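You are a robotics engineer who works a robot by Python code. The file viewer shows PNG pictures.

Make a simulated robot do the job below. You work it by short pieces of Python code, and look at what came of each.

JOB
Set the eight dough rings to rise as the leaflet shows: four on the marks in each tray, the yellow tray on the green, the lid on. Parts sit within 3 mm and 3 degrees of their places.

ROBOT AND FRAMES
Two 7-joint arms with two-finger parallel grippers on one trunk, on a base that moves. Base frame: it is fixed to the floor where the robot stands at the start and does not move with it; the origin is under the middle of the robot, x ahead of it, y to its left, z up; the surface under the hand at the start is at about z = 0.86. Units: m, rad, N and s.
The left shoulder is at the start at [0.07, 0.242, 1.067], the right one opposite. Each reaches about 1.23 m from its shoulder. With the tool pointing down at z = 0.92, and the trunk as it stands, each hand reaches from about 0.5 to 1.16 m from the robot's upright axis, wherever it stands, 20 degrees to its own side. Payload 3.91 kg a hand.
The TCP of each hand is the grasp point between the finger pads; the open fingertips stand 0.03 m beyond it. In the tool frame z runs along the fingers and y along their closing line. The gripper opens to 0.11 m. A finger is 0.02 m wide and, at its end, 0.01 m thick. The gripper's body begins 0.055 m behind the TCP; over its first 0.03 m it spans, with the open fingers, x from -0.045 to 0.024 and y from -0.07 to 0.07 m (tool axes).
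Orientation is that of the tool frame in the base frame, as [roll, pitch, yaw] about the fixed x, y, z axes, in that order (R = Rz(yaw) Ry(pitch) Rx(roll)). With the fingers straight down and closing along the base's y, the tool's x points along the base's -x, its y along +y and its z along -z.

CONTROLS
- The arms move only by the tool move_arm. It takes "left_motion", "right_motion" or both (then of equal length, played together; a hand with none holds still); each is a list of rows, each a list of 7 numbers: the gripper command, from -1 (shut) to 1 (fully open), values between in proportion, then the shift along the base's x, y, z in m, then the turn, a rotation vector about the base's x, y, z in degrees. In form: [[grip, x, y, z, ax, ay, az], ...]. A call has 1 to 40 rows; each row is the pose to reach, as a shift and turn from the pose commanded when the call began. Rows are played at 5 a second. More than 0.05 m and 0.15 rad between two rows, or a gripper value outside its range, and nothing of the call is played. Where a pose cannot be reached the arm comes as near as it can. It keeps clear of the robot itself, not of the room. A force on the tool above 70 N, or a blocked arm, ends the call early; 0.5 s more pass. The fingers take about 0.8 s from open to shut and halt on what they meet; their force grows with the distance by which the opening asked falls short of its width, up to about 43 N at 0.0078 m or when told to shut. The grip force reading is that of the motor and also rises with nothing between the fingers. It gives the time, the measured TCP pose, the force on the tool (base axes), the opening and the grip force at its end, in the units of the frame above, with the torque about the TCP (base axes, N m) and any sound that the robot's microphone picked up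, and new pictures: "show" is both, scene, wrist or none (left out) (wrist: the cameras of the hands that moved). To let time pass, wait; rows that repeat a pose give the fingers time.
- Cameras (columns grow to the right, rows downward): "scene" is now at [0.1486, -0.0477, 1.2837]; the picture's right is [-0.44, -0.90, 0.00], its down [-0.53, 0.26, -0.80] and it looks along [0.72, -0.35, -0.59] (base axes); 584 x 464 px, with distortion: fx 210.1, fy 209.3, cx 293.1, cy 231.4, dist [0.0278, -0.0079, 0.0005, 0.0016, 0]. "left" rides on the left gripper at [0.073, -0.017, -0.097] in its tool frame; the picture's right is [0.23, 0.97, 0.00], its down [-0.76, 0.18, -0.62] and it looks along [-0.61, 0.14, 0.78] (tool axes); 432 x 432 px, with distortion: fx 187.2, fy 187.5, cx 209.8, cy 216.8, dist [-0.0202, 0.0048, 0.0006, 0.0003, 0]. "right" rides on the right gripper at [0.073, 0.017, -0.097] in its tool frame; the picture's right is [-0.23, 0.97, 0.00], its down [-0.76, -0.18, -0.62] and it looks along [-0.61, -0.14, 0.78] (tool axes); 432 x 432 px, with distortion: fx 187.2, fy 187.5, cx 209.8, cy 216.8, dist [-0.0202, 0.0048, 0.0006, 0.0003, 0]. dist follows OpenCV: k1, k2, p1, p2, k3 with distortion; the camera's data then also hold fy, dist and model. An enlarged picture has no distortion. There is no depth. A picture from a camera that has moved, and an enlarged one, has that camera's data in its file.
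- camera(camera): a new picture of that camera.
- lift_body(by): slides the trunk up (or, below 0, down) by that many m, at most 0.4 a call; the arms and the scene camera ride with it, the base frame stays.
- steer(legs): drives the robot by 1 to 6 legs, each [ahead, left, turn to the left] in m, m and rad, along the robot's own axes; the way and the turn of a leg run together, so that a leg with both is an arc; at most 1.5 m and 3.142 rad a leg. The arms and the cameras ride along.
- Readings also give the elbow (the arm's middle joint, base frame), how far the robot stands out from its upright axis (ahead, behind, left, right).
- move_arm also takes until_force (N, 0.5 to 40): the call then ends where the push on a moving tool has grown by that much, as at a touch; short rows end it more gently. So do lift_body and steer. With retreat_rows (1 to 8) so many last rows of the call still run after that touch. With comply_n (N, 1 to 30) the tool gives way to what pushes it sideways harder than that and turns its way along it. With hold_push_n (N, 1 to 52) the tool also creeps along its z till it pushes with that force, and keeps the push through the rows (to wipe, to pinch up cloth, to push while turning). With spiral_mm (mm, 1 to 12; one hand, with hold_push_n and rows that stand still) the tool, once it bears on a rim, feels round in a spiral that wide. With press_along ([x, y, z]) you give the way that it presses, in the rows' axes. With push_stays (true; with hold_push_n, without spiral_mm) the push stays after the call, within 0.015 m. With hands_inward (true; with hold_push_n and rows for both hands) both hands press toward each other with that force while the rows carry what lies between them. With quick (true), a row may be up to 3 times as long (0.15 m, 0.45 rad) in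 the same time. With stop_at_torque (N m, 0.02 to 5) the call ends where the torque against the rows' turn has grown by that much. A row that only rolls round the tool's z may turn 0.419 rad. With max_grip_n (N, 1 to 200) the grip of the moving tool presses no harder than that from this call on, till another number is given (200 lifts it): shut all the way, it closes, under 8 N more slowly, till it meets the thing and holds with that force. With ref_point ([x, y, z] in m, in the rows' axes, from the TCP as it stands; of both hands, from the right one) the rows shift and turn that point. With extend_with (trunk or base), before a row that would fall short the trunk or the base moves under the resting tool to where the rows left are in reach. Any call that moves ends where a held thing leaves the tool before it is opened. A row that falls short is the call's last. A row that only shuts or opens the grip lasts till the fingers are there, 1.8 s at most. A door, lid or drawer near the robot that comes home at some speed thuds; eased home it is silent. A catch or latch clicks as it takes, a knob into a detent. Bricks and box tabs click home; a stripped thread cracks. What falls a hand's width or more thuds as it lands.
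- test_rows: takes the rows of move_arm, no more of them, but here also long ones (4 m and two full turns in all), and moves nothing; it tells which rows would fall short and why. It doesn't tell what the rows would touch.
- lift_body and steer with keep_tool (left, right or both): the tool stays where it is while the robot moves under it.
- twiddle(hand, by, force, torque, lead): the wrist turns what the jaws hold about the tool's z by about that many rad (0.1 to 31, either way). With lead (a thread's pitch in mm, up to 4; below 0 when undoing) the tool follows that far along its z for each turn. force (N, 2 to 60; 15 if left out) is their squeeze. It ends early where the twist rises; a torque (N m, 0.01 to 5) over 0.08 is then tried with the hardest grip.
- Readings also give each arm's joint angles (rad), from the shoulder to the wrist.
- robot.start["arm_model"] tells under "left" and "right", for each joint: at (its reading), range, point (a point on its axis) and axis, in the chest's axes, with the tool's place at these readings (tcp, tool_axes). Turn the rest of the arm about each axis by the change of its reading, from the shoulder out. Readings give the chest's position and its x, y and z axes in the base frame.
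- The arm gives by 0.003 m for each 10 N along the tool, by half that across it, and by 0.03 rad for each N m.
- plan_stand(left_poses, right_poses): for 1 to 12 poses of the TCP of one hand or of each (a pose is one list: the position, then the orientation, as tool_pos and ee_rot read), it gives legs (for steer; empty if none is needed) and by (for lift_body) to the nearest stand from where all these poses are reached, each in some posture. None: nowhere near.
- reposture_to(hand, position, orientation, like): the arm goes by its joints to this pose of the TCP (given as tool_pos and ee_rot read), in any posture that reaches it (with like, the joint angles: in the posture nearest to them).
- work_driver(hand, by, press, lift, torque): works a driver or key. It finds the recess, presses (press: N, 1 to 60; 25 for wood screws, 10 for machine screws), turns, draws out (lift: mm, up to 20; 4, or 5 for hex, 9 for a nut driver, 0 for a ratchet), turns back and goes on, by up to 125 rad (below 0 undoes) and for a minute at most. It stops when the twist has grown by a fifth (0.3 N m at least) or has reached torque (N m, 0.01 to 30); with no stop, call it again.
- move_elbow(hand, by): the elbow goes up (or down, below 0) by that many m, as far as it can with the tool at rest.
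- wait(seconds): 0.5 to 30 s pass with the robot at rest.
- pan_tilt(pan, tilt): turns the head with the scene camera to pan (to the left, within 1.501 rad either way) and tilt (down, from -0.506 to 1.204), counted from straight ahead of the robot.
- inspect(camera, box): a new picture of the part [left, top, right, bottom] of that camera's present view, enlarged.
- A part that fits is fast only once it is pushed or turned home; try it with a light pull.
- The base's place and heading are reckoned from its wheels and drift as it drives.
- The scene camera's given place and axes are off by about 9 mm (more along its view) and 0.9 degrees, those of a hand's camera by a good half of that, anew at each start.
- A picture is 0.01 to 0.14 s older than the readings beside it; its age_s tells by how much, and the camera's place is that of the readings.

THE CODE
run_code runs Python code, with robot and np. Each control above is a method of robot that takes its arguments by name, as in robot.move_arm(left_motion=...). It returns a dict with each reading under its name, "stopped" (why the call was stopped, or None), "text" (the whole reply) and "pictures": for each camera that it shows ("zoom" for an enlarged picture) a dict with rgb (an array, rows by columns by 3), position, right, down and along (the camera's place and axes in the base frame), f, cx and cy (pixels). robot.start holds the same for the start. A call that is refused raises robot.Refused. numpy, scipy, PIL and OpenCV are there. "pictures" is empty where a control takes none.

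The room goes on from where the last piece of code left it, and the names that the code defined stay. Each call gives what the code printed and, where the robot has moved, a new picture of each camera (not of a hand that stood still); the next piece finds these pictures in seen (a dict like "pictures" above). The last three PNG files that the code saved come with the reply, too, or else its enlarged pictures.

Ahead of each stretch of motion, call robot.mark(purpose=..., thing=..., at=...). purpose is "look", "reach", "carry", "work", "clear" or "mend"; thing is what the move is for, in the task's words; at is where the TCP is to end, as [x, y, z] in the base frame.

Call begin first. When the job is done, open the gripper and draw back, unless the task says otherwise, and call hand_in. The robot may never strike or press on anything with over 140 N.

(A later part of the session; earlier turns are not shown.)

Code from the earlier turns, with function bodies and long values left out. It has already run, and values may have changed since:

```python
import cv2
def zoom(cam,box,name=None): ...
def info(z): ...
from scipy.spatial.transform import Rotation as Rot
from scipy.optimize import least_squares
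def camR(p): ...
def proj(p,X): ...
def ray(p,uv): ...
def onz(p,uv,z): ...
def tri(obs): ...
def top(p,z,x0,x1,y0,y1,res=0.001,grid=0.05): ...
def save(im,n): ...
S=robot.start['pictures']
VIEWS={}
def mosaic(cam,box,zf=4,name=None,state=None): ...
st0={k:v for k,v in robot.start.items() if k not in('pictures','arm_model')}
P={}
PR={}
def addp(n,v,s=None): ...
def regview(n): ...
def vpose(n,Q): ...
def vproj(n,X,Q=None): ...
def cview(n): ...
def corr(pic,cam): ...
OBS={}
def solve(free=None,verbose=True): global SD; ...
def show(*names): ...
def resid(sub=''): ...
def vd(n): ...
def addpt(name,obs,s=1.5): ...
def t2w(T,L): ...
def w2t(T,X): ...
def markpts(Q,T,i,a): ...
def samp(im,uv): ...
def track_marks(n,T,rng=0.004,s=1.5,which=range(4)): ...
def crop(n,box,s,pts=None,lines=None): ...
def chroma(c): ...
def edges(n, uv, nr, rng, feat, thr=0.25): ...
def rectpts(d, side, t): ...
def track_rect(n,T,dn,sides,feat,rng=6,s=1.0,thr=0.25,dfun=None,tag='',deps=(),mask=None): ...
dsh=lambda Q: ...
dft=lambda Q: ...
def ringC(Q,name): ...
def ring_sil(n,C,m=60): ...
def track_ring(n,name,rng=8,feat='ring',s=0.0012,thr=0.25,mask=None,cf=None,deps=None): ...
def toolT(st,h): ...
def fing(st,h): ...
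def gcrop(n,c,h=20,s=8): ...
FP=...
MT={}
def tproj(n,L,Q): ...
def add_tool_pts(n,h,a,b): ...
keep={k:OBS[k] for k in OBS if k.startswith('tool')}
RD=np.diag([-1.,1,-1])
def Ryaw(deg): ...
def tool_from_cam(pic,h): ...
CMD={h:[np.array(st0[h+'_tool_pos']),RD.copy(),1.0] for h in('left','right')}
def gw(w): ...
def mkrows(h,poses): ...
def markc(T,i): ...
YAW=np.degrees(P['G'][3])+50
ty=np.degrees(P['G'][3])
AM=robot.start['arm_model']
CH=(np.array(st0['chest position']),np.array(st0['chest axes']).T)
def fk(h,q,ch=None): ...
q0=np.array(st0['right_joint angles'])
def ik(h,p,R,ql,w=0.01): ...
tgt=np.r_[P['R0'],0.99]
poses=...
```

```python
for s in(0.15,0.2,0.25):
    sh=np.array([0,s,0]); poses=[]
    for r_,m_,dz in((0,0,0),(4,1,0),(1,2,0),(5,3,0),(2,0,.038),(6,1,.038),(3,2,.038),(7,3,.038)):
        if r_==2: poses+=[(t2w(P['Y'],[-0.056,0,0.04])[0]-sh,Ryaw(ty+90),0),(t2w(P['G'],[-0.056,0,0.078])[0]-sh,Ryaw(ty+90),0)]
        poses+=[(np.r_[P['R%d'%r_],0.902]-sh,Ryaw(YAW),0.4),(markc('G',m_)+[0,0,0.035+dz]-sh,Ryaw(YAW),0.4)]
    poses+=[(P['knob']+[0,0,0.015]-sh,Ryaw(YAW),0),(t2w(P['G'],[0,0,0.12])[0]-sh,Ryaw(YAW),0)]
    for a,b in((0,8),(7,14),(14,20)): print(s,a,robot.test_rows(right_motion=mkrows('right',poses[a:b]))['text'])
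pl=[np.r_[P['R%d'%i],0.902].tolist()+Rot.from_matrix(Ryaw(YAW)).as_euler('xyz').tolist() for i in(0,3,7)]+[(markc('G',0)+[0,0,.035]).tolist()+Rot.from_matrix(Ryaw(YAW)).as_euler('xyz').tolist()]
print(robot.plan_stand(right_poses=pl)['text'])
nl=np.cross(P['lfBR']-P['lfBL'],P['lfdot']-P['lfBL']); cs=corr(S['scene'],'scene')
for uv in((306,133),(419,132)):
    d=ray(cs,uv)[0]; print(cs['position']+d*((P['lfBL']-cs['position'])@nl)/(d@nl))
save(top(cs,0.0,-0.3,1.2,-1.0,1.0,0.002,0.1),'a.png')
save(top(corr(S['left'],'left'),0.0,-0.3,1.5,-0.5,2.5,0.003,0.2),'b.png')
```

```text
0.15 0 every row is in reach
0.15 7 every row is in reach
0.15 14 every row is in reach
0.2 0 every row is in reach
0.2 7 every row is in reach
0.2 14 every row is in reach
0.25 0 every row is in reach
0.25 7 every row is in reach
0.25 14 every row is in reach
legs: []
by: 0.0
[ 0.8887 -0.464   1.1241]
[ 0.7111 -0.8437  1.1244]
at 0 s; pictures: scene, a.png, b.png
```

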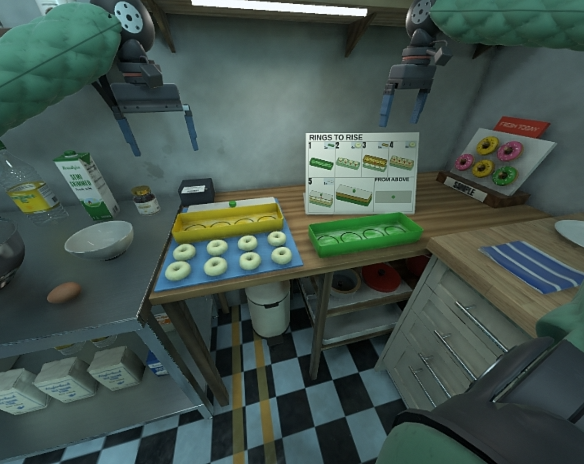

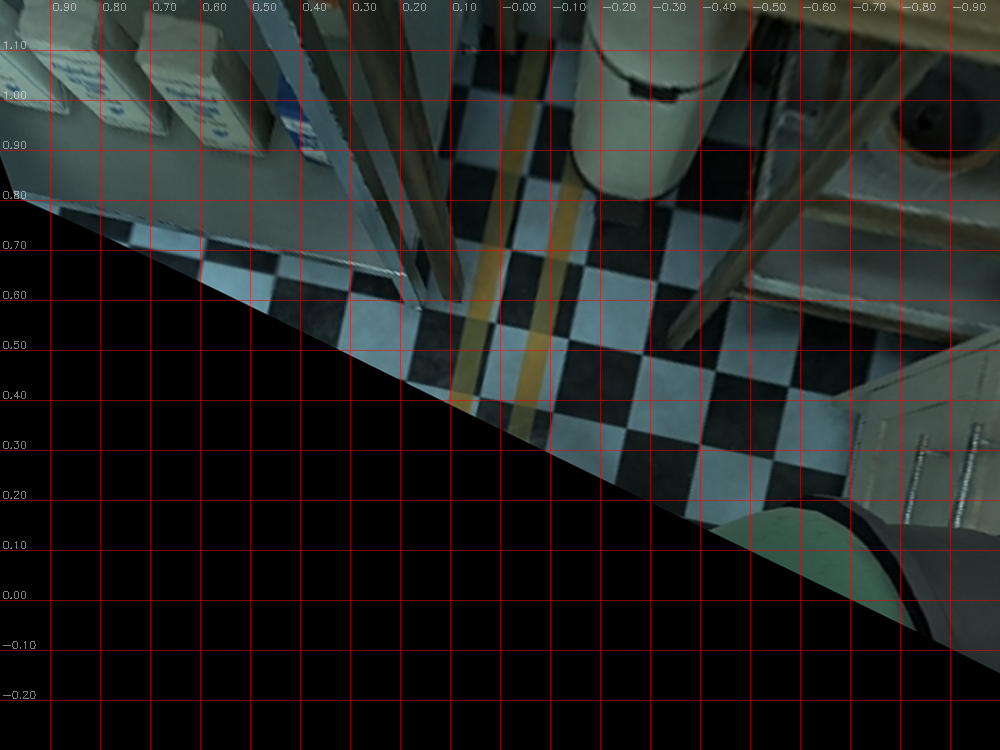

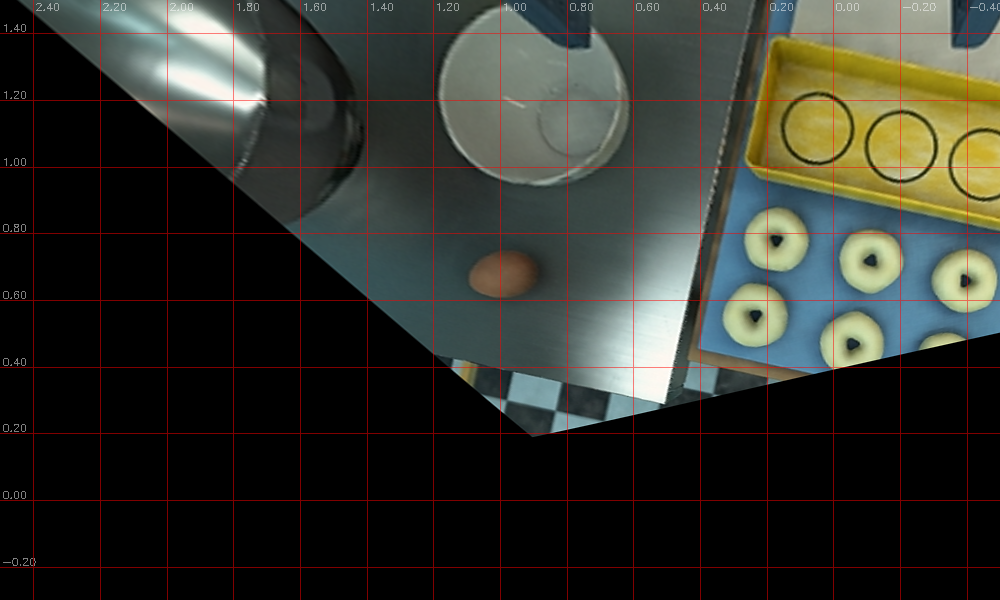

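```python
addp('L',[0.900,-0.158,0.879,-0.214],[.05,.05,.02,.2]); addp('ld',[0.0577,0.1706,0.0],[.005,.005,1e-5])
for rng in(10,4):
    print(track_rect('l0','L','ld',[(0,-1,-0.4),(0,0.3,1),(2,-0.3,1),(3,-0.3,1)],'lid',rng),track_rect('s0','L','ld',[(0,-1,-0.2),(0,0.3,1),(2,0.3,1),(3,0.3,1)],'lid',rng),track_rect('r0','L','ld',[(0,-0.2,0.6),(3,-1,-0.4),(1,-1,-0.85)],'lid',rng)); solve()
show('L','ld','knob'); resid('ld')
robot.mark(purpose='look',thing='the floor and table to the left, before the side-step',at=list(map(float,st0['right_tool_pos'])))
r=robot.pan_tilt(pan=0.95,tilt=0.8); print(r['text'])
cs=corr(r['pictures']['scene'],'scene')
save(top(cs,0.0,-0.5,1.0,-0.3,1.3,0.002,0.1),'a.png')
```

```text
29 30 18
33 30 18
L [0.9029, -0.1563, 0.8756, -0.2153] +- [0.0007, 0.0004, 0.0012, 0.0017]
ld [0.0576, 0.1701, -0.0] +- [0.0003, 0.0002, 0.0]
knob [0.9005, -0.1578, 0.8982] +- [0.0018, 0.0014, 0.0019]
{'ldL@l0': (33, 0.19), 'ldL@s0': (30, 0.15), 'ldL@r0': (18, 0.31)}
t: 1.9
left_tool_pos: [0.7404, -0.0084, 1.1743]
left_ee_rot: [3.14, -0.003, 3.141]
left_ft_force: [0.2, -1.0, -0.8]
left_ft_torque: [0.02, 0.04, -0.02]
left_gripper_width: 0.11
left_finger_force: 0.0
left_joint angles: [1.705, 0.393, -1.164, 1.634, 1.733, -2.012, 1.304]
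left_elbow: [0.575, 0.418, 1.1507]
right_tool_pos: [0.6164, -0.6107, 1.2095]
right_ee_rot: [3.14, 0.001, 3.141]
right_ft_force: [-0.6, -0.4, -0.1]
right_ft_torque: [-0.01, 0.01, -0.04]
right_gripper_width: 0.1099
right_finger_force: 0.0
right_joint angles: [-0.07, 2.056, 0.311, 1.733, 2.086, -1.691, 0.29]
right_elbow: [0.1229, -0.7134, 1.3251]
trunk travel left (down, up): [-0.512, 0.428]
robot x, y, heading: [-0.002, -0.0015, 0.003]
stands out: [0.796, 0.27, 0.506, 0.812]
chest position: [0.0093, -0.0038, 1.0662]
chest axes: [[1.0, 0.0, -0.0084], [0.0, 1.0, 0.0035], [0.0084, -0.0035, 1.0]]
head pan, tilt: [0.949, 0.801]
at 2 s; pictures: scene, a.png
```

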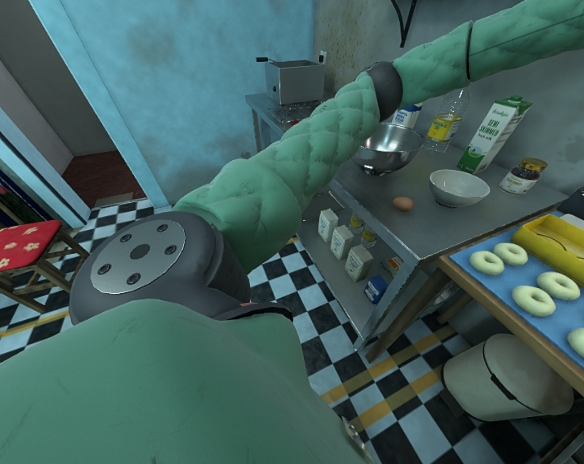

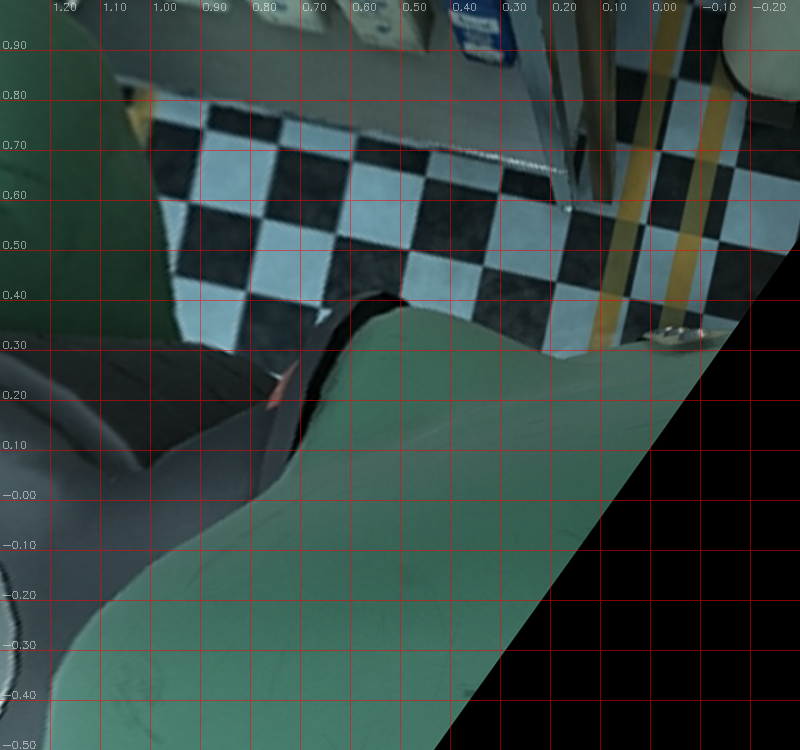

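```python
robot.mark(purpose='reach',thing='the dough rings (side-step to a stand that reaches rings, trays and lid)',at=[0.616,-0.38,1.21])
r=robot.pan_tilt(pan=-0.8,tilt=0.5)
r=robot.steer(legs=[[0,0.23,0]]); print(r['text'])
def state(r): return {k:v for k,v in r.items() if k not in('pictures','arm_model','text')}
ST=state(r)
```

```text
t: 6.3
left_tool_pos: [0.7416, 0.2192, 1.1728]
left_ee_rot: [-3.14, -0.003, 3.139]
left_ft_force: [0.1, -0.2, -0.3]
left_ft_torque: [-0.04, -0.02, 0.01]
left_gripper_width: 0.11
left_finger_force: 0.0
left_joint angles: [1.705, 0.394, -1.164, 1.635, 1.733, -2.012, 1.302]
left_elbow: [0.5765, 0.646, 1.1524]
right_tool_pos: [0.6164, -0.3818, 1.2101]
right_ee_rot: [-3.141, 0.001, 3.14]
right_ft_force: [0.0, -0.5, 0.8]
right_ft_torque: [-0.02, 0.01, 0.04]
right_gripper_width: 0.1099
right_finger_force: 0.0
right_joint angles: [-0.07, 2.058, 0.311, 1.733, 2.087, -1.691, 0.29]
right_elbow: [0.1276, -0.4887, 1.3288]
trunk travel left (down, up): [-0.512, 0.428]
robot x, y, heading: [-0.0002, 0.2269, -0.005]
stands out: [0.796, 0.27, 0.508, 0.81]
chest position: [0.01, 0.2251, 1.0663]
chest axes: [[1.0, -0.0017, -0.0083], [0.0017, 1.0, 0.0024], [0.0083, -0.0024, 1.0]]
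head pan, tilt: [-0.798, 0.499]
at 6 s; pictures: scene, right, left
```

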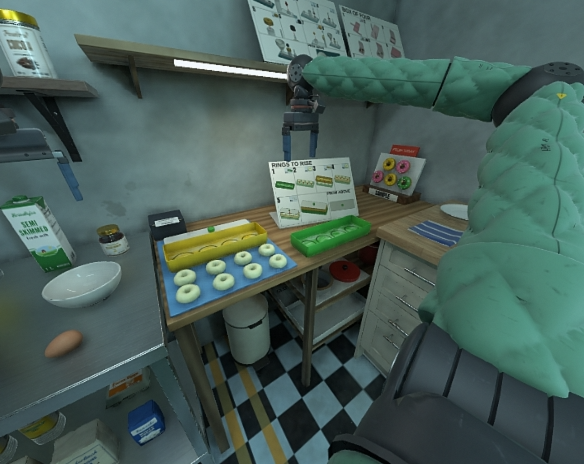

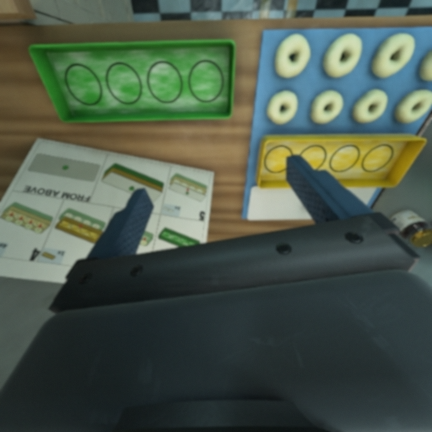

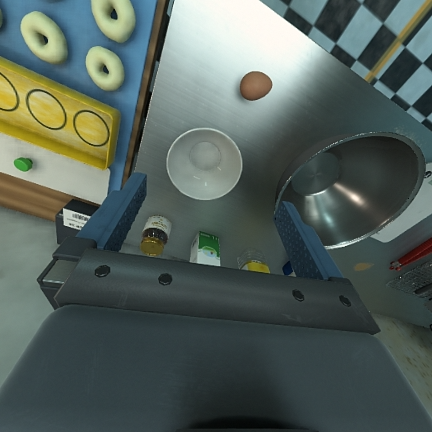

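```python
addp('ep0',np.zeros(3),[.01,.01,.02])
for n in('s0','l0','r0'): VIEWS[n]['ep']=True
def vpose(n,Q):
    v=VIEWS[n]; m=Q['m_'+v['cam']]+Q['v_'+n]
    p,R=v['position']+v['R']@m[:3], v['R']@cv2.Rodrigues(m[3:])[0]
    if v.get('ep'):
        e=Q['ep0']; Rz=cv2.Rodrigues(np.array([0,0,e[2]]))[0]; p=Rz@p+[e[0],e[1],0]; R=Rz@R
    return p,R
def vd(n): return ['m_'+VIEWS[n]['cam'],'v_'+n]+(['ep0'] if VIEWS[n].get('ep') else [])
for k,(f,d) in OBS.items():
    if any(x in d for x in('v_s0','v_l0','v_r0')) and 'ep0' not in d: d.append('ep0')
def take(cam,box,zf,name):
    v=mosaic(cam,box,zf,name,ST); regview(name); return v
save(take('scene',[150,105,380,322],6,'s1')['rgb'],'a.png')
save(take('right',[0,0,432,230],4,'r1')['rgb'],'b.png')
save(take('left',[0,0,170,230],4,'l1')['rgb'],'c.png')
for n,h in(('r1','right'),('l1','left')):
    p,R=toolT(ST,h); print(h,(R.T@(VIEWS[n]['position']-p)).round(4),Rot.from_matrix(R.T@VIEWS[n]['R']@MT[h][1].T).as_rotvec())
for rng in(16,6):
    print([[track_ring(n,'R%d'%i,rng) for i in range(8)] for n in('s1','l1','r1')])
    print([track_marks(n,T,rng*0.0004,0.7) for n,T in(('s1','G'),('s1','Y'),('r1','G'),('r1','Y'),('l1','Y'))]); solve()
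show('ep0','rd','rz',*['R%d'%i for i in range(8)],'m_scene','m_left','m_right','G','Y','td','mk',*['v_'+n for n in VIEWS]); resid('1')
```

```text
right [ 0.0729  0.0169 -0.0985] [0.0007 0.0003 0.0019]
left [ 0.074  -0.0175 -0.099 ] [ 0.0008 -0.0007 -0.001 ]
[[58, 54, 60, 60, 53, 60, 56, 52], [0, 0, 0, 19, 0, 0, 37, 48], [48, 58, 45, 0, 60, 57, 54, 39]]
[80, 70, 188, 165, 81]
[[56, 56, 60, 60, 54, 60, 58, 52], [0, 0, 0, 39, 0, 0, 53, 57], [60, 60, 60, 19, 60, 60, 59, 45]]
[96, 76, 192, 163, 113]
ep0 [0.0008, -0.0061, -0.0009] +- [0.0004, 0.0005, 0.0007]
rd [0.0194, 0.0103, 0.0128] +- [0.0014, 0.0015, 0.0007]
rz [0.8783] +- [0.001]
R0 [0.562, -0.2212] +- [0.0004, 0.0003]
R1 [0.5813, -0.1331] +- [0.0004, 0.0003]
R2 [0.6006, -0.0449] +- [0.0005, 0.0003]
R3 [0.6276, 0.0455] +- [0.0005, 0.0003]
R4 [0.6404, -0.2384] +- [0.0005, 0.0003]
R5 [0.6595, -0.1501] +- [0.0005, 0.0003]
R6 [0.6788, -0.0622] +- [0.0005, 0.0003]
R7 [0.6981, 0.0258] +- [0.0005, 0.0003]
m_scene [-0.0016, -0.0001, -0.0037, 0.0115, 0.0027, -0.0018] +- [0.0006, 0.001, 0.0007, 0.0011, 0.0009, 0.0008]
m_left [-0.0023, -0.0051, -0.0082, -0.003, -0.0076, 0.0062] +- [0.0002, 0.0006, 0.0008, 0.0013, 0.001, 0.0008]
m_right [-0.0043, 0.0064, -0.0036, -0.0013, 0.0022, 0.0036] +- [0.0002, 0.0006, 0.0008, 0.0012, 0.0008, 0.0008]
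G [0.5373, -0.4975, 0.87, -0.2158] +- [0.0005, 0.0004, 0.001, 0.0009]
Y [0.7768, -0.1299, 0.8782, -0.2155] +- [0.0005, 0.0003, 0.001, 0.0009]
td [0.0578, 0.1706, 0.0378] +- [0.0001, 0.0002, 0.0001]
mk [0.0801, 0.0325] +- [0.0001, 0.0]
v_s0 [0.0, -0.0001, 0.0001, -0.0002, 0.0001, 0.0001] +- [0.0003, 0.0003, 0.0003, 0.0006, 0.0006, 0.0007]
v_l0 [0.0001, 0.0001, -0.0003, -0.0007, 0.0001, 0.0001] +- [0.0003, 0.0003, 0.0002, 0.0008, 0.0008, 0.0007]
v_r0 [-0.0001, 0.0002, -0.0002, -0.0001, 0.0002, 0.0007] +- [0.0003, 0.0003, 0.0002, 0.0008, 0.0007, 0.0007]
v_sfl [-0.0001, -0.0, -0.0, 0.0002, -0.0003, -0.0002] +- [0.0003, 0.0003, 0.0003, 0.0007, 0.0007, 0.0008]
v_sfr [-0.0, 0.0, 0.0001, 0.0001, -0.0003, -0.0001] +- [0.0003, 0.0003, 0.0003, 0.0007, 0.0007, 0.0008]
v_s1 [0.0, 0.0, -0.0001, 0.0, 0.0006, 0.0003] +- [0.0003, 0.0003, 0.0003, 0.0006, 0.0006, 0.0007]
v_r1 [0.0001, -0.0003, 0.0005, 0.0, 0.0006, -0.0008] +- [0.0003, 0.0003, 0.0002, 0.0008, 0.0007, 0.0007]
v_l1 [-0.0001, -0.0001, 0.0, 0.0002, 0.0002, 0.0008] +- [0.0003, 0.0003, 0.0003, 0.0008, 0.0008, 0.0008]
{'R1@s0': (59, 0.48), 'R1@l0': (14, 0.28), 'R0@s1': (56, 0.42), 'R1@s1': (56, 0.39), 'R2@s1': (60, 0.44), 'R3@s1': (60, 0.44), 'R4@s1': (54, 0.3), 'R5@s1': (60, 0.46), 'R6@s1': (58, 0.35), 'R7@s1': (52, 0.37), 'R3@l1': (39, 0.44), 'R6@l1': (53, 0.53), 'R7@l1': (57, 0.46), 'R0@r1': (60, 0.42), 'R1@r1': (60, 0.39), 'R2@r1': (60, 0.42), 'R4@r1': (60, 0.45), 'R5@r1': (60, 0.41), 'R6@r1': (59, 0.46), 'R7@r1': (45, 0.44), 'mkG@s1': (96, 0.09), 'mkY@s1': (76, 0.08), 'mkG@r1': (192, 0.13), 'mkY@r1': (163, 0.08), 'mkY@l1': (113, 0.18), 'R3@r1': (19, 0.29)}
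at 6 s; pictures: a.png, b.png, c.png
```

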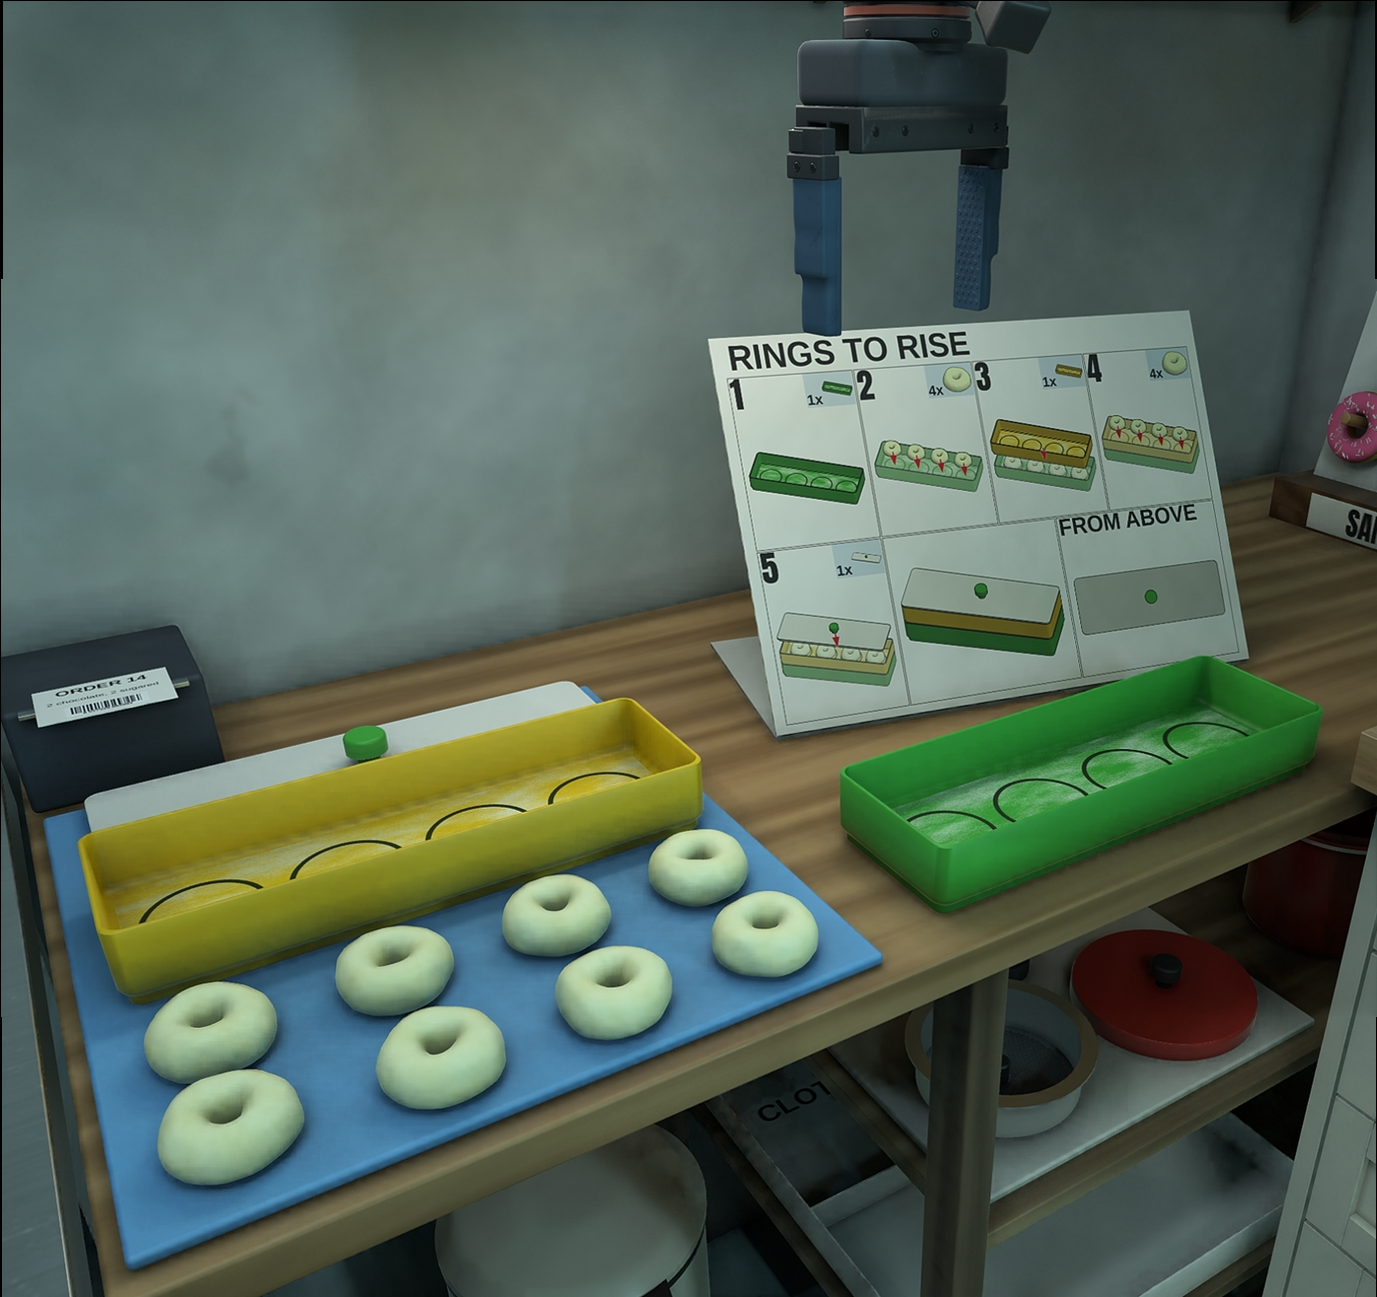

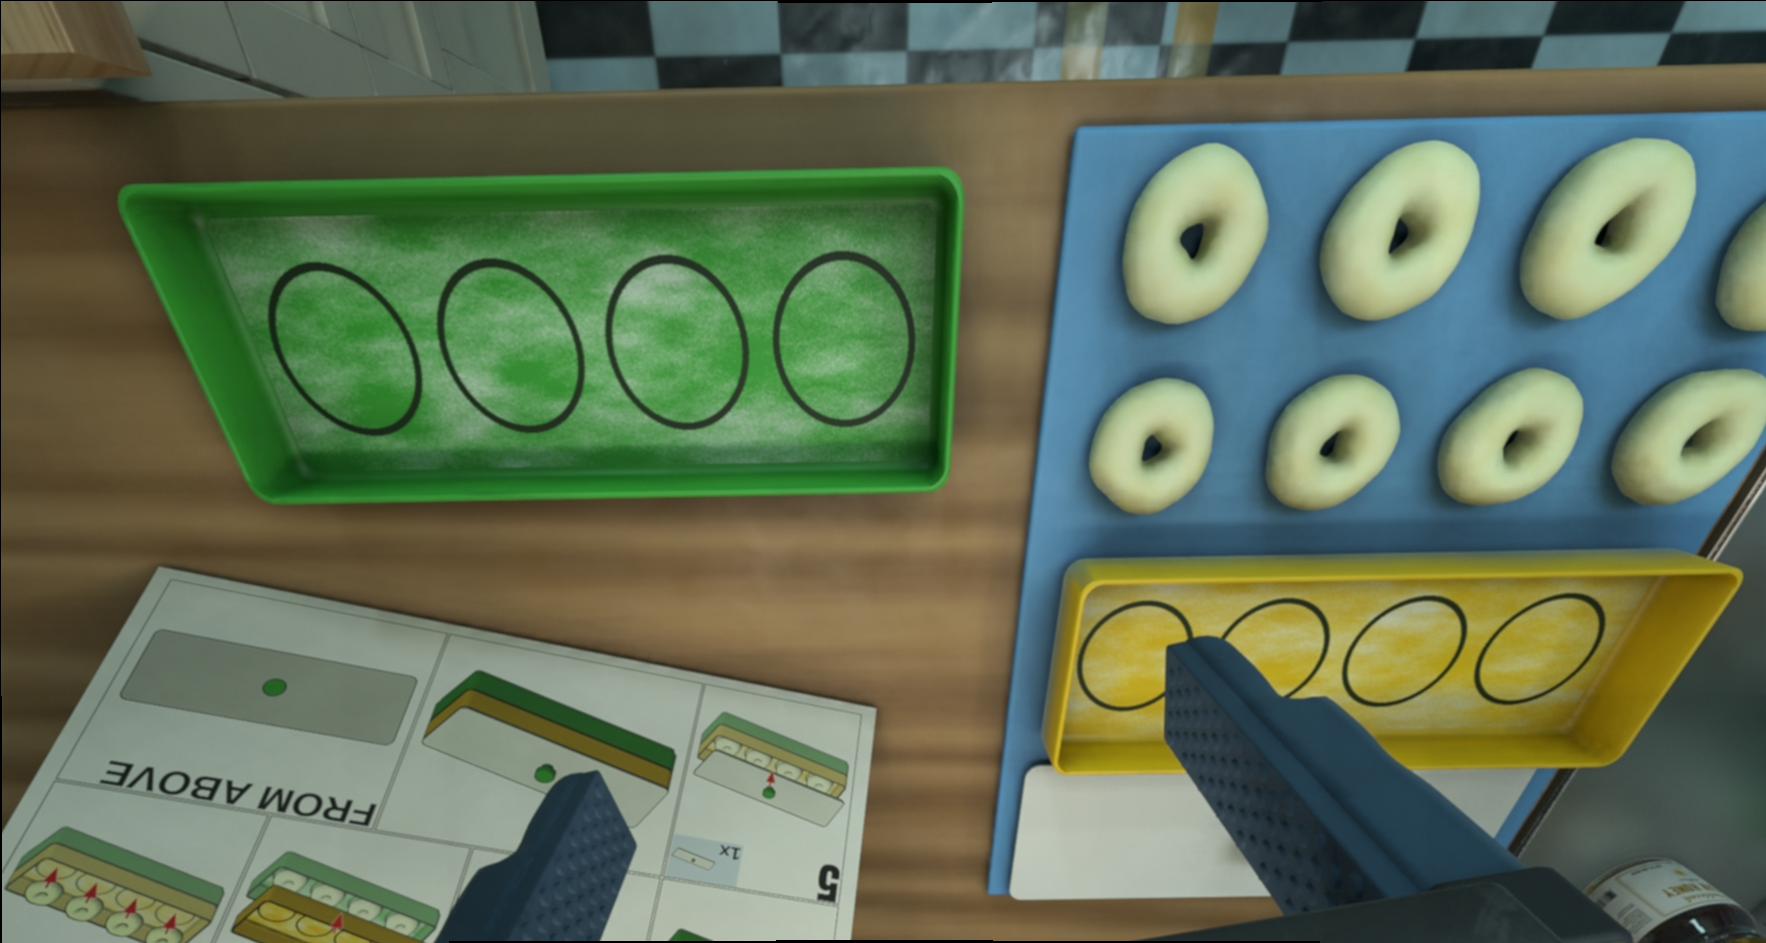

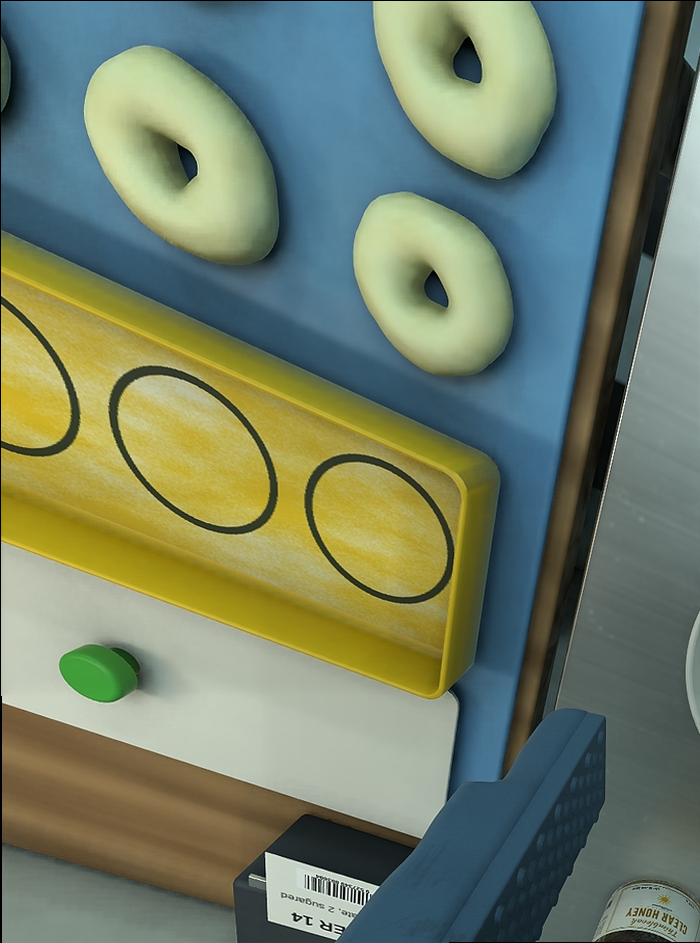

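```python
for h,s in(('right',1),('left',-1)):
    M=np.array([[-0.227*s,0.9739,0],[-0.7620,-0.1776*s,-0.6227],[-0.6065,-0.1414*s,0.7824]]).T; u,_,vt=np.linalg.svd(M)
    MT[h]=(np.array([0.0734,0.0171*s,-0.0974]),u@vt)
for h,n in(('right','r0'),('left','l0')):
    p,R=tool_from_cam(VIEWS[n],h); st0[h+'_tool_pos']=p; st0[h+'_ee_rot']=Rot.from_matrix(R).as_euler('xyz')
for n,(h,a,b) in FP.items(): add_tool_pts(n,h,a,b)
track_rect('r1','G','td',[0,1,2,3],'G',4); track_rect('s1','G','td',[0,3],'G',4); track_rect('s1','Y','td',[0,3],'Y',4)
solve(); show('ft','rz','R0','G','Y','td','tft','m_right'); resid('tool')
print(tool_from_cam(VIEWS['r0'],'right'),tool_from_cam(VIEWS['r1'],'right'))
p,R=tool_from_cam(VIEWS['r1'],'right'); CMD['right']=[p,R,1.0]
from scipy.spatial.transform import Slerp
from scipy.interpolate import BSpline
def sstep(x): x=np.clip(x,0,1); return x*x*(3-2*x)
def path(ctrl,R1=None,g1_=None,v=0.2,h='right',rot=(0,0.9),gr=(0,0.8),nmin=3):
    p0,R0,g0=CMD[h]; R1=R0 if R1 is None else R1; g1_=g0 if g1_ is None else g1_
    C=np.array([p0]+[np.asarray(c,float) for c in ctrl]); k=min(2,len(C)-1)
    kn=np.r_[[0]*k,np.linspace(0,1,len(C)-k+1),[1]*k]; X=BSpline(kn,C,k)(np.linspace(0,1,400))
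    s=np.r_[0,np.cumsum(np.linalg.norm(np.diff(X,axis=0),axis=1))]+np.arange(400)*1e-12; rv=Rot.from_matrix(R1@R0.T).as_rotvec()
    n=max(nmin,int(np.ceil(1.5*s[-1]/(v*0.2))))
    while True:
        tt=np.arange(1,n+1)/n; u=sstep(tt); fr=sstep((tt-rot[0])/(rot[1]-rot[0])); fg=sstep((tt-gr[0])/(gr[1]-gr[0]))
        if np.diff(np.r_[0,fr]).max()*np.linalg.norm(rv)<0.145: break
        n+=1
    return [(np.array([np.interp(a*s[-1],s,X[:,j]) for j in range(3)]),Rot.from_rotvec(rv*b).as_matrix()@R0,g0+(g1_-g0)*c) for a,b,c in zip(u,fr,fg)]
def play(poses,h='right',quiet=False,**kw):
    global ST,TP,TR
    r=robot.move_arm(**{h+'_motion':mkrows(h,poses)},show='wrist',**kw); ST=state(r)
    TP,TR=tool_from_cam(r['pictures'][h],h)
    if r['stopped']: print('STOPPED:',r['stopped']); CMD[h]=[TP.copy(),TR.copy(),poses[-1][2]]
    else: CMD[h]=[np.array(poses[-1][0]),poses[-1][1],poses[-1][2]]
    print('t',r['t'],'rows',len(poses),'tcp',TP,'read',r[h+'_tool_pos'],'err mm',((TP-poses[-1][0])*1e3).round(1),'rot err',np.degrees(Rot.from_matrix(TR@poses[-1][1].T).as_rotvec()).round(2),'w',r[h+'_gripper_width'],'gf',r[h+'_finger_force'],'F',r[h+'_ft_force'],'T',r[h+'_ft_torque'])
    ex={k:v for k,v in ST.items() if k not in st0}
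    if ex: print(ex)
    if not quiet: print('  q',r[h+'_joint angles'],'elbow',r[h+'_elbow'],'chest',r['chest position'],'base',r['robot x, y, heading'])
    return r
def mark(pu,th,at): robot.mark(purpose=pu,thing=th,at=[float(x) for x in at])
UP=np.array([0,0,1.0])
tg=np.r_[P['R0'],0.945]
mark('reach','first dough ring',np.r_[P['R0'],0.903])
r=play(path([tg+UP*0.07,tg],Ryaw(YAW),gw(0.076),v=0.22))
```

```text
ft [0.0096, 0.0009, 0.0304] +- [0.0001, 0.0001, 0.0009]
rz [0.8786] +- [0.001]
R0 [0.5617, -0.2213] +- [0.0004, 0.0003]
G [0.5371, -0.497, 0.8703, -0.2159] +- [0.0005, 0.0004, 0.001, 0.0008]
Y [0.7762, -0.13, 0.8784, -0.2156] +- [0.0004, 0.0003, 0.001, 0.0008]
td [0.0577, 0.1702, 0.0378] +- [0.0001, 0.0001, 0.0001]
tft [0.0039, -0.01] +- [0.0008, 0.0007]
m_right [-0.0041, 0.0057, -0.0031, -0.0009, 0.0025, 0.0037] +- [0.0002, 0.0006, 0.0008, 0.001, 0.0008, 0.0008]
{'tool@r0': (12, 0.54), 'tool@l0': (14, 0.58), 'toolleft@sfl': (12, 0.3), 'toolright@sfr': (14, 0.71)}
(array([ 0.6163, -0.6099,  1.2088]), array([[-1.    , -0.0004,  0.    ],
       [-0.0004,  1.    ,  0.0002],
       [-0.    ,  0.0002, -1.    ]])) (array([ 0.6166, -0.382 ,  1.211 ]), array([[-1.    ,  0.0025, -0.0012],
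       [ 0.0025,  1.    , -0.0005],
       [ 0.0012, -0.0005, -1.    ]]))
t 9.5 rows 11 tcp [ 0.5605 -0.2194  0.9464] read [0.5606, -0.2208, 0.9454] err mm [-1.2  1.9  1.4] rot err [ 0.08 -0.08 -0.14] w 0.0771 gf 0.1 F [-0.1, 0.5, 0.4] T [-0.01, -0.01, 0.01]
{"right joints allow a turn about the tool's z of": [3.316, -2.967]}
  q [-0.305, 1.944, 0.288, 2.229, 1.826, -1.323, 0.08] elbow [0.1668, -0.5144, 1.2543] chest [0.0116, 0.2227, 1.0648] base [-0.0002, 0.2264, -0.005]
at 10 s; pictures: scene, right
```

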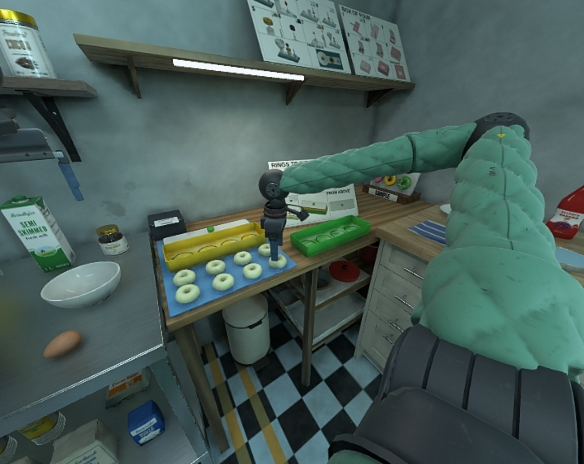

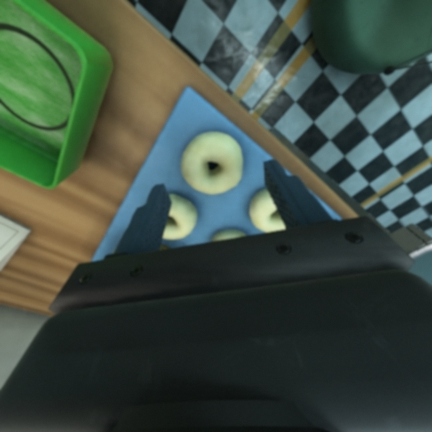

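```python
def now(h='right'):
    global ST,TP,TR
    r=robot.camera(camera=h); TP,TR=tool_from_cam(r['pictures'][h],h)
    if h+'_tool_pos' in r: ST=state(r)
    return r
r=now(); print(r.keys(), TP, ST['right_tool_pos'])
v=take('right',[0,0,340,260],3,'r2')
def fmask(n,w=None):
    w=(w or VIEWS[n]['state']['right_gripper_width'])/2; m=np.ones(VIEWS[n]['rgb'].shape[:2],np.uint8)
    B=[np.array([[x,s*y,z] for x in(-.012,.012) for y in(w-.001,w+.018) for z in(-.05,.033)]) for s in(1,-1)]+[np.array([[x,y,z] for x in(-.0,.0245) for y in(-.07,.07) for z in(-.056,-.09)])]
    for b in B: cv2.fillConvexPoly(m,cv2.convexHull(tproj(n,b,P).astype(np.int32)),0)
    return lambda uv: m[np.clip(uv[:,1].astype(int),0,m.shape[0]-1),np.clip(uv[:,0].astype(int),0,m.shape[1]-1)]>0
save(crop('r2',[0,0,v['rgb'].shape[1],v['rgb'].shape[0]],1,lines=[ring_sil('r2',ringC(P,'R%d'%i))[0] for i in(0,1,4)]+[vproj('r2',markpts(P,'G',3,np.linspace(0,6.3,50)))]),'a.png')
for rng in(12,6):
    print([track_ring('r2','R%d'%i,rng,mask=fmask('r2')) for i in(0,1,4)],track_marks('r2','G',0.003,1.5),track_rect('r2','G','td',[(0,0.5,1)],'G',rng,2)); solve()
show('rd','rz','R0','R1','R4','G','m_right','v_r2','v_r1','v_r0'); resid('r2')
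print('ring in tool',TR.T@(ringC(P,'R0')-TP))
z=zoom('scene',[230,200,328,278],'b.png')
```

```text
dict_keys(['stopped', 'text', 'taken', 'pictures']) [ 0.5605 -0.2194  0.9464] [0.5606, -0.2208, 0.9454]
[59, 18, 26] 23 3
[59, 18, 26] 23 3
rd [0.0196, 0.0101, 0.0126] +- [0.0014, 0.0014, 0.0007]
rz [0.8791] +- [0.001]
R0 [0.5613, -0.2208] +- [0.0003, 0.0003]
R1 [0.5806, -0.133] +- [0.0003, 0.0003]
R4 [0.6396, -0.238] +- [0.0003, 0.0003]
G [0.5367, -0.4965, 0.8708, -0.216] +- [0.0004, 0.0003, 0.001, 0.0008]
m_right [-0.0041, 0.0058, -0.0033, -0.0005, 0.0022, 0.0042] +- [0.0001, 0.0006, 0.0007, 0.001, 0.0008, 0.0008]
v_r2 [-0.0004, -0.0001, 0.0001, -0.0, -0.001, 0.0005] +- [0.0002, 0.0002, 0.0002, 0.0009, 0.0009, 0.0008]
v_r1 [0.0003, -0.0002, 0.0001, -0.0001, 0.0006, -0.0012] +- [0.0002, 0.0002, 0.0002, 0.0008, 0.0007, 0.0007]
v_r0 [-0.0, 0.0003, -0.0003, -0.0001, 0.0003, 0.0007] +- [0.0003, 0.0003, 0.0002, 0.0008, 0.0007, 0.0007]
{'R0@r2': (59, 0.45), 'R1@r2': (18, 0.4), 'R4@r2': (26, 0.46), 'mkG@r2': (23, 0.13), 'tdG@r2': (3, 0.14)}
ring in tool [ 0.0004 -0.0017  0.0673]
at 10 s; pictures: a.png, b.png
```

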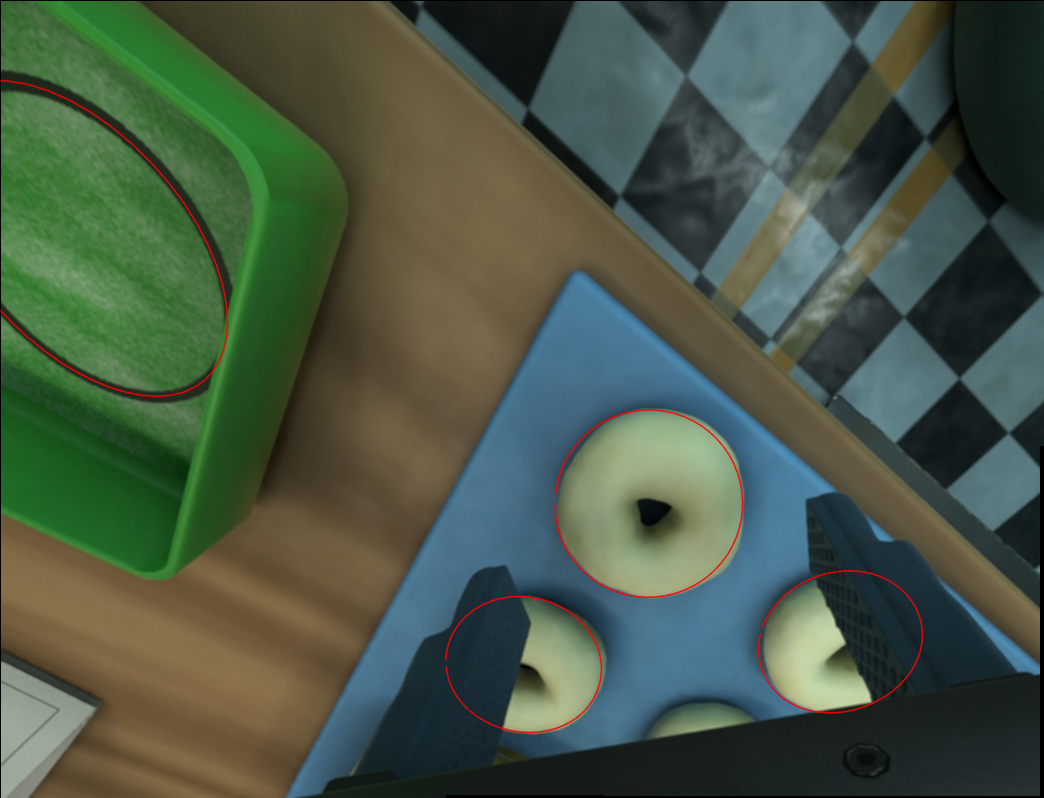

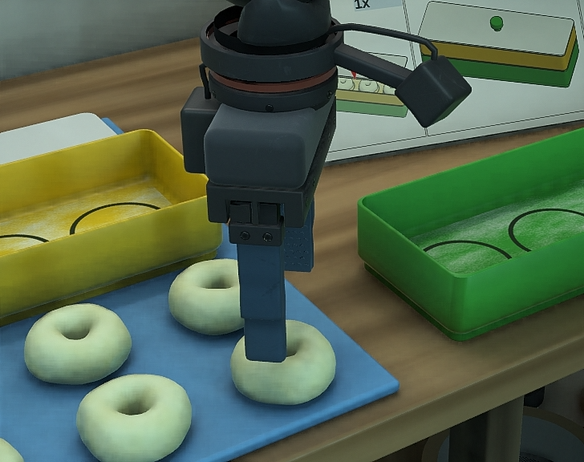

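```python
VS=np.array([.0006]*3+[.0015]*3)
for n in VIEWS: PR['v_'+n]=(np.zeros(6),VS.copy())
def regview(n): addp('v_'+n,np.zeros(6),VS); VIEWS[n]['R']=camR(VIEWS[n])
def vtool(n,Q=None):
    Q=Q or P; h=VIEWS[n]['cam']; p,R=vpose(n,Q); mp,mR=MT[h]; m=Q['m_'+h]
    Rt=R@(mR@cv2.Rodrigues(m[3:])[0]).T; return p-Rt@(mp+mR@m[:3]),Rt
solve(); p,R=vtool('r2'); print(p,'ring in tool',R.T@(ringC(P,'R0')-p),'cmd',CMD['right'][0]); show('rz','Y','G')
off=p-CMD['right'][0]
ZP=0.903
tg=np.r_[P['R0']-off[:2]*0.7,ZP]
r=play(path([tg],v=0.1))
r=play([(tg,Ryaw(YAW),-1)],max_grip_n=4)
```

```text
[ 0.561  -0.22    0.9462] ring in tool [ 0.0002 -0.001   0.0672] cmd [ 0.5617 -0.2213  0.945 ]
rz [0.8789] +- [0.001]
Y [0.7758, -0.1297, 0.8787, -0.2151] +- [0.0005, 0.0004, 0.001, 0.0011]
G [0.537, -0.4965, 0.8706, -0.2155] +- [0.0006, 0.0005, 0.001, 0.0011]
t 10.7 rows 4 tcp [ 0.5615 -0.2223  0.9022] read [0.5605, -0.2219, 0.9031] err mm [-0.6 -0.6 -0.8] rot err [ 0.01  0.03 -0.26] w 0.0771 gf 0.0 F [0.3, 0.7, 0.4] T [0.0, 0.02, -0.01]
{"right joints allow a turn about the tool's z of": [3.142, -2.967]}
  q [-0.377, 1.934, 0.276, 2.236, 1.759, -1.265, 0.099] elbow [0.176, -0.5188, 1.2419] chest [0.0117, 0.2228, 1.0643] base [-0.0002, 0.2264, -0.005]
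t 14.0 rows 1 tcp [ 0.5611 -0.2207  0.9028] read [0.5594, -0.2219, 0.9022] err mm [-1.   1.1 -0.2] rot err [ 0.02 -0.16 -0.1 ] w 0.0373 gf 2.4 F [-0.5, 0.4, -0.3] T [0.06, 0.01, 0.02]
{'left_mean force': [-0.14, 0.09, -0.11], 'right_mean force': [-0.02, 0.13, 0.11], "right joints allow a turn about the tool's z of": [3.142, -2.967]}
  q [-0.374, 1.932, 0.274, 2.238, 1.758, -1.267, 0.096] elbow [0.1749, -0.5198, 1.239] chest [0.0117, 0.2227, 1.0643] base [-0.0002, 0.2264, -0.005]
at 14 s; pictures: scene, right
```

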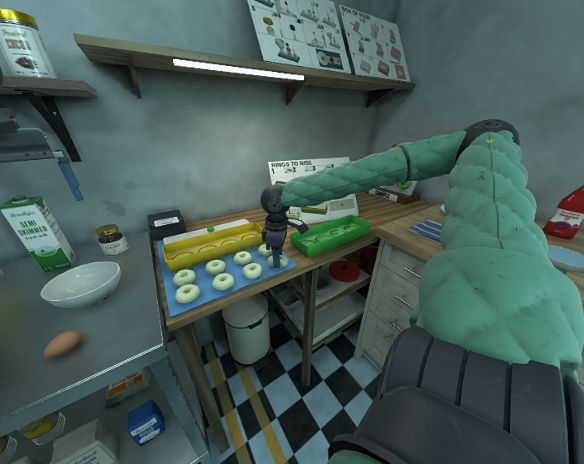

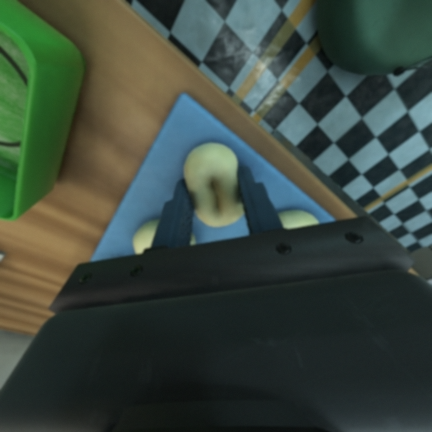

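```python
mark('mend','first dough ring (ease the grip)',tg)
r=play([(tg,Ryaw(YAW),gw(0.050))])
z=zoom('right',[140,110,290,260],'a.png')
z=zoom('scene',[230,215,328,293],'b.png')
```

```text
t 14.8 rows 1 tcp [ 0.5608 -0.2213  0.9029] read [0.5598, -0.2218, 0.9019] err mm [-1.3  0.5 -0.1] rot err [ 0.18 -0.05 -0.08] w 0.0504 gf 0.0 F [-0.3, 0.0, -0.4] T [0.0, 0.01, 0.01]
{'left_mean force': [-0.08, -0.02, 0.11], 'right_mean force': [-0.16, -0.23, -0.13], "right joints allow a turn about the tool's z of": [3.142, -2.967]}
  q [-0.375, 1.932, 0.274, 2.236, 1.761, -1.265, 0.094] elbow [0.1796, -0.5183, 1.241] chest [0.0117, 0.2227, 1.0643] base [-0.0002, 0.2264, -0.005]
at 15 s; pictures: scene, right, a.png, b.png
```

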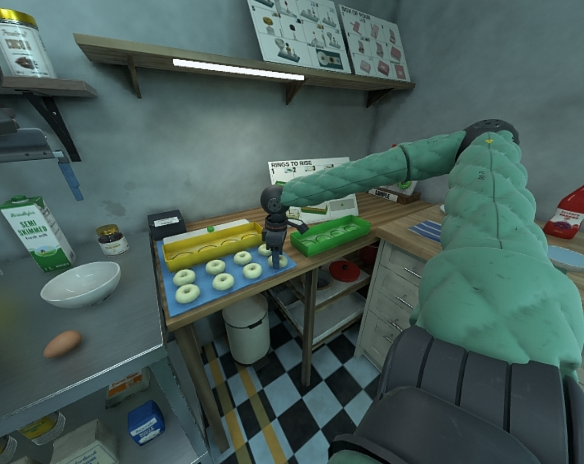

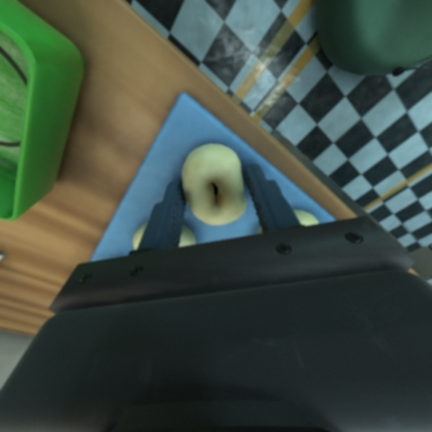

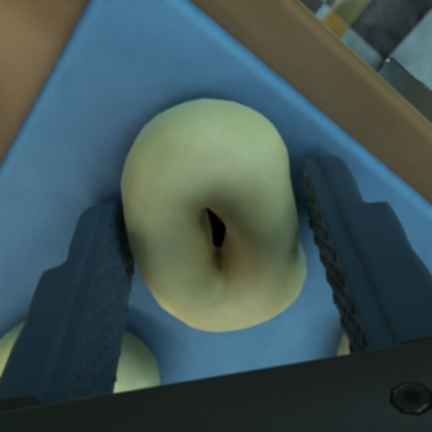

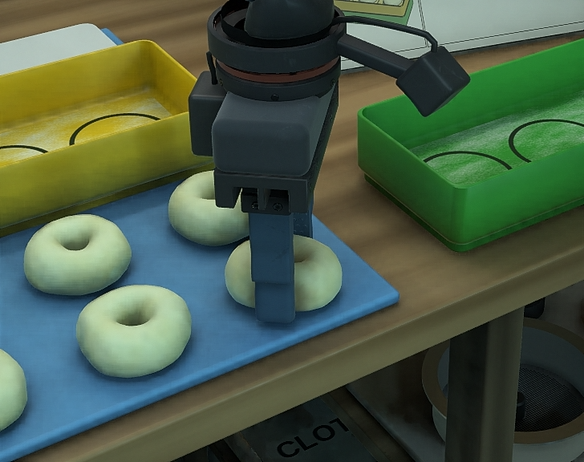

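```python
def tooltop(z,zt,half=0.05,res=0.0002,h='right',ctr=(0,0)):
    # view rectified on the tool plane z=zt; picture right = tool y, up = tool x
    p,R=MT[h]; m=P['m_'+h]; Rc=R@cv2.Rodrigues(m[3:])[0]; v=dict(z,position=p+R@m[:3],right=Rc[:,0],down=Rc[:,1],along=Rc[:,2])
    g=np.arange(-half,half,res); X,Y=np.meshgrid(-g+ctr[0],g+ctr[1],indexing='ij')
    uv=proj(v,np.stack([X,Y,0*X+zt],-1)).astype(np.float32); im=cv2.remap(np.ascontiguousarray(z['rgb']),uv[...,0],uv[...,1],cv2.INTER_CUBIC)
    o=im.copy(); c=int(half/res)
    for k in range(-int(half/0.01),int(half/0.01)+1):
        q=int(c+k*0.01/res); col=(255,0,0) if k==0 else (255,255,255); cv2.line(o,(q,0),(q,2*c),col,1); cv2.line(o,(0,q),(2*c,q),col,1)
    cv2.circle(o,(c,c),int(0.0297/res),(255,0,0),1)
    return cv2.addWeighted(im,0.65,o,0.35,0)
ims=[tooltop(zoom('right',[140,110,290,260]),0.024)]
for s in(3,10):
    r=robot.wait(seconds=s); print(r['t'],r['right_gripper_width'],r['right_finger_force'])
    ims.append(tooltop(zoom('right',[140,110,290,260]),0.024))
save(np.hstack(ims),'a.png')
```

```text
17.8 0.0504 0.0
27.8 0.0504 0.0
at 28 s; pictures: scene, a.png
```

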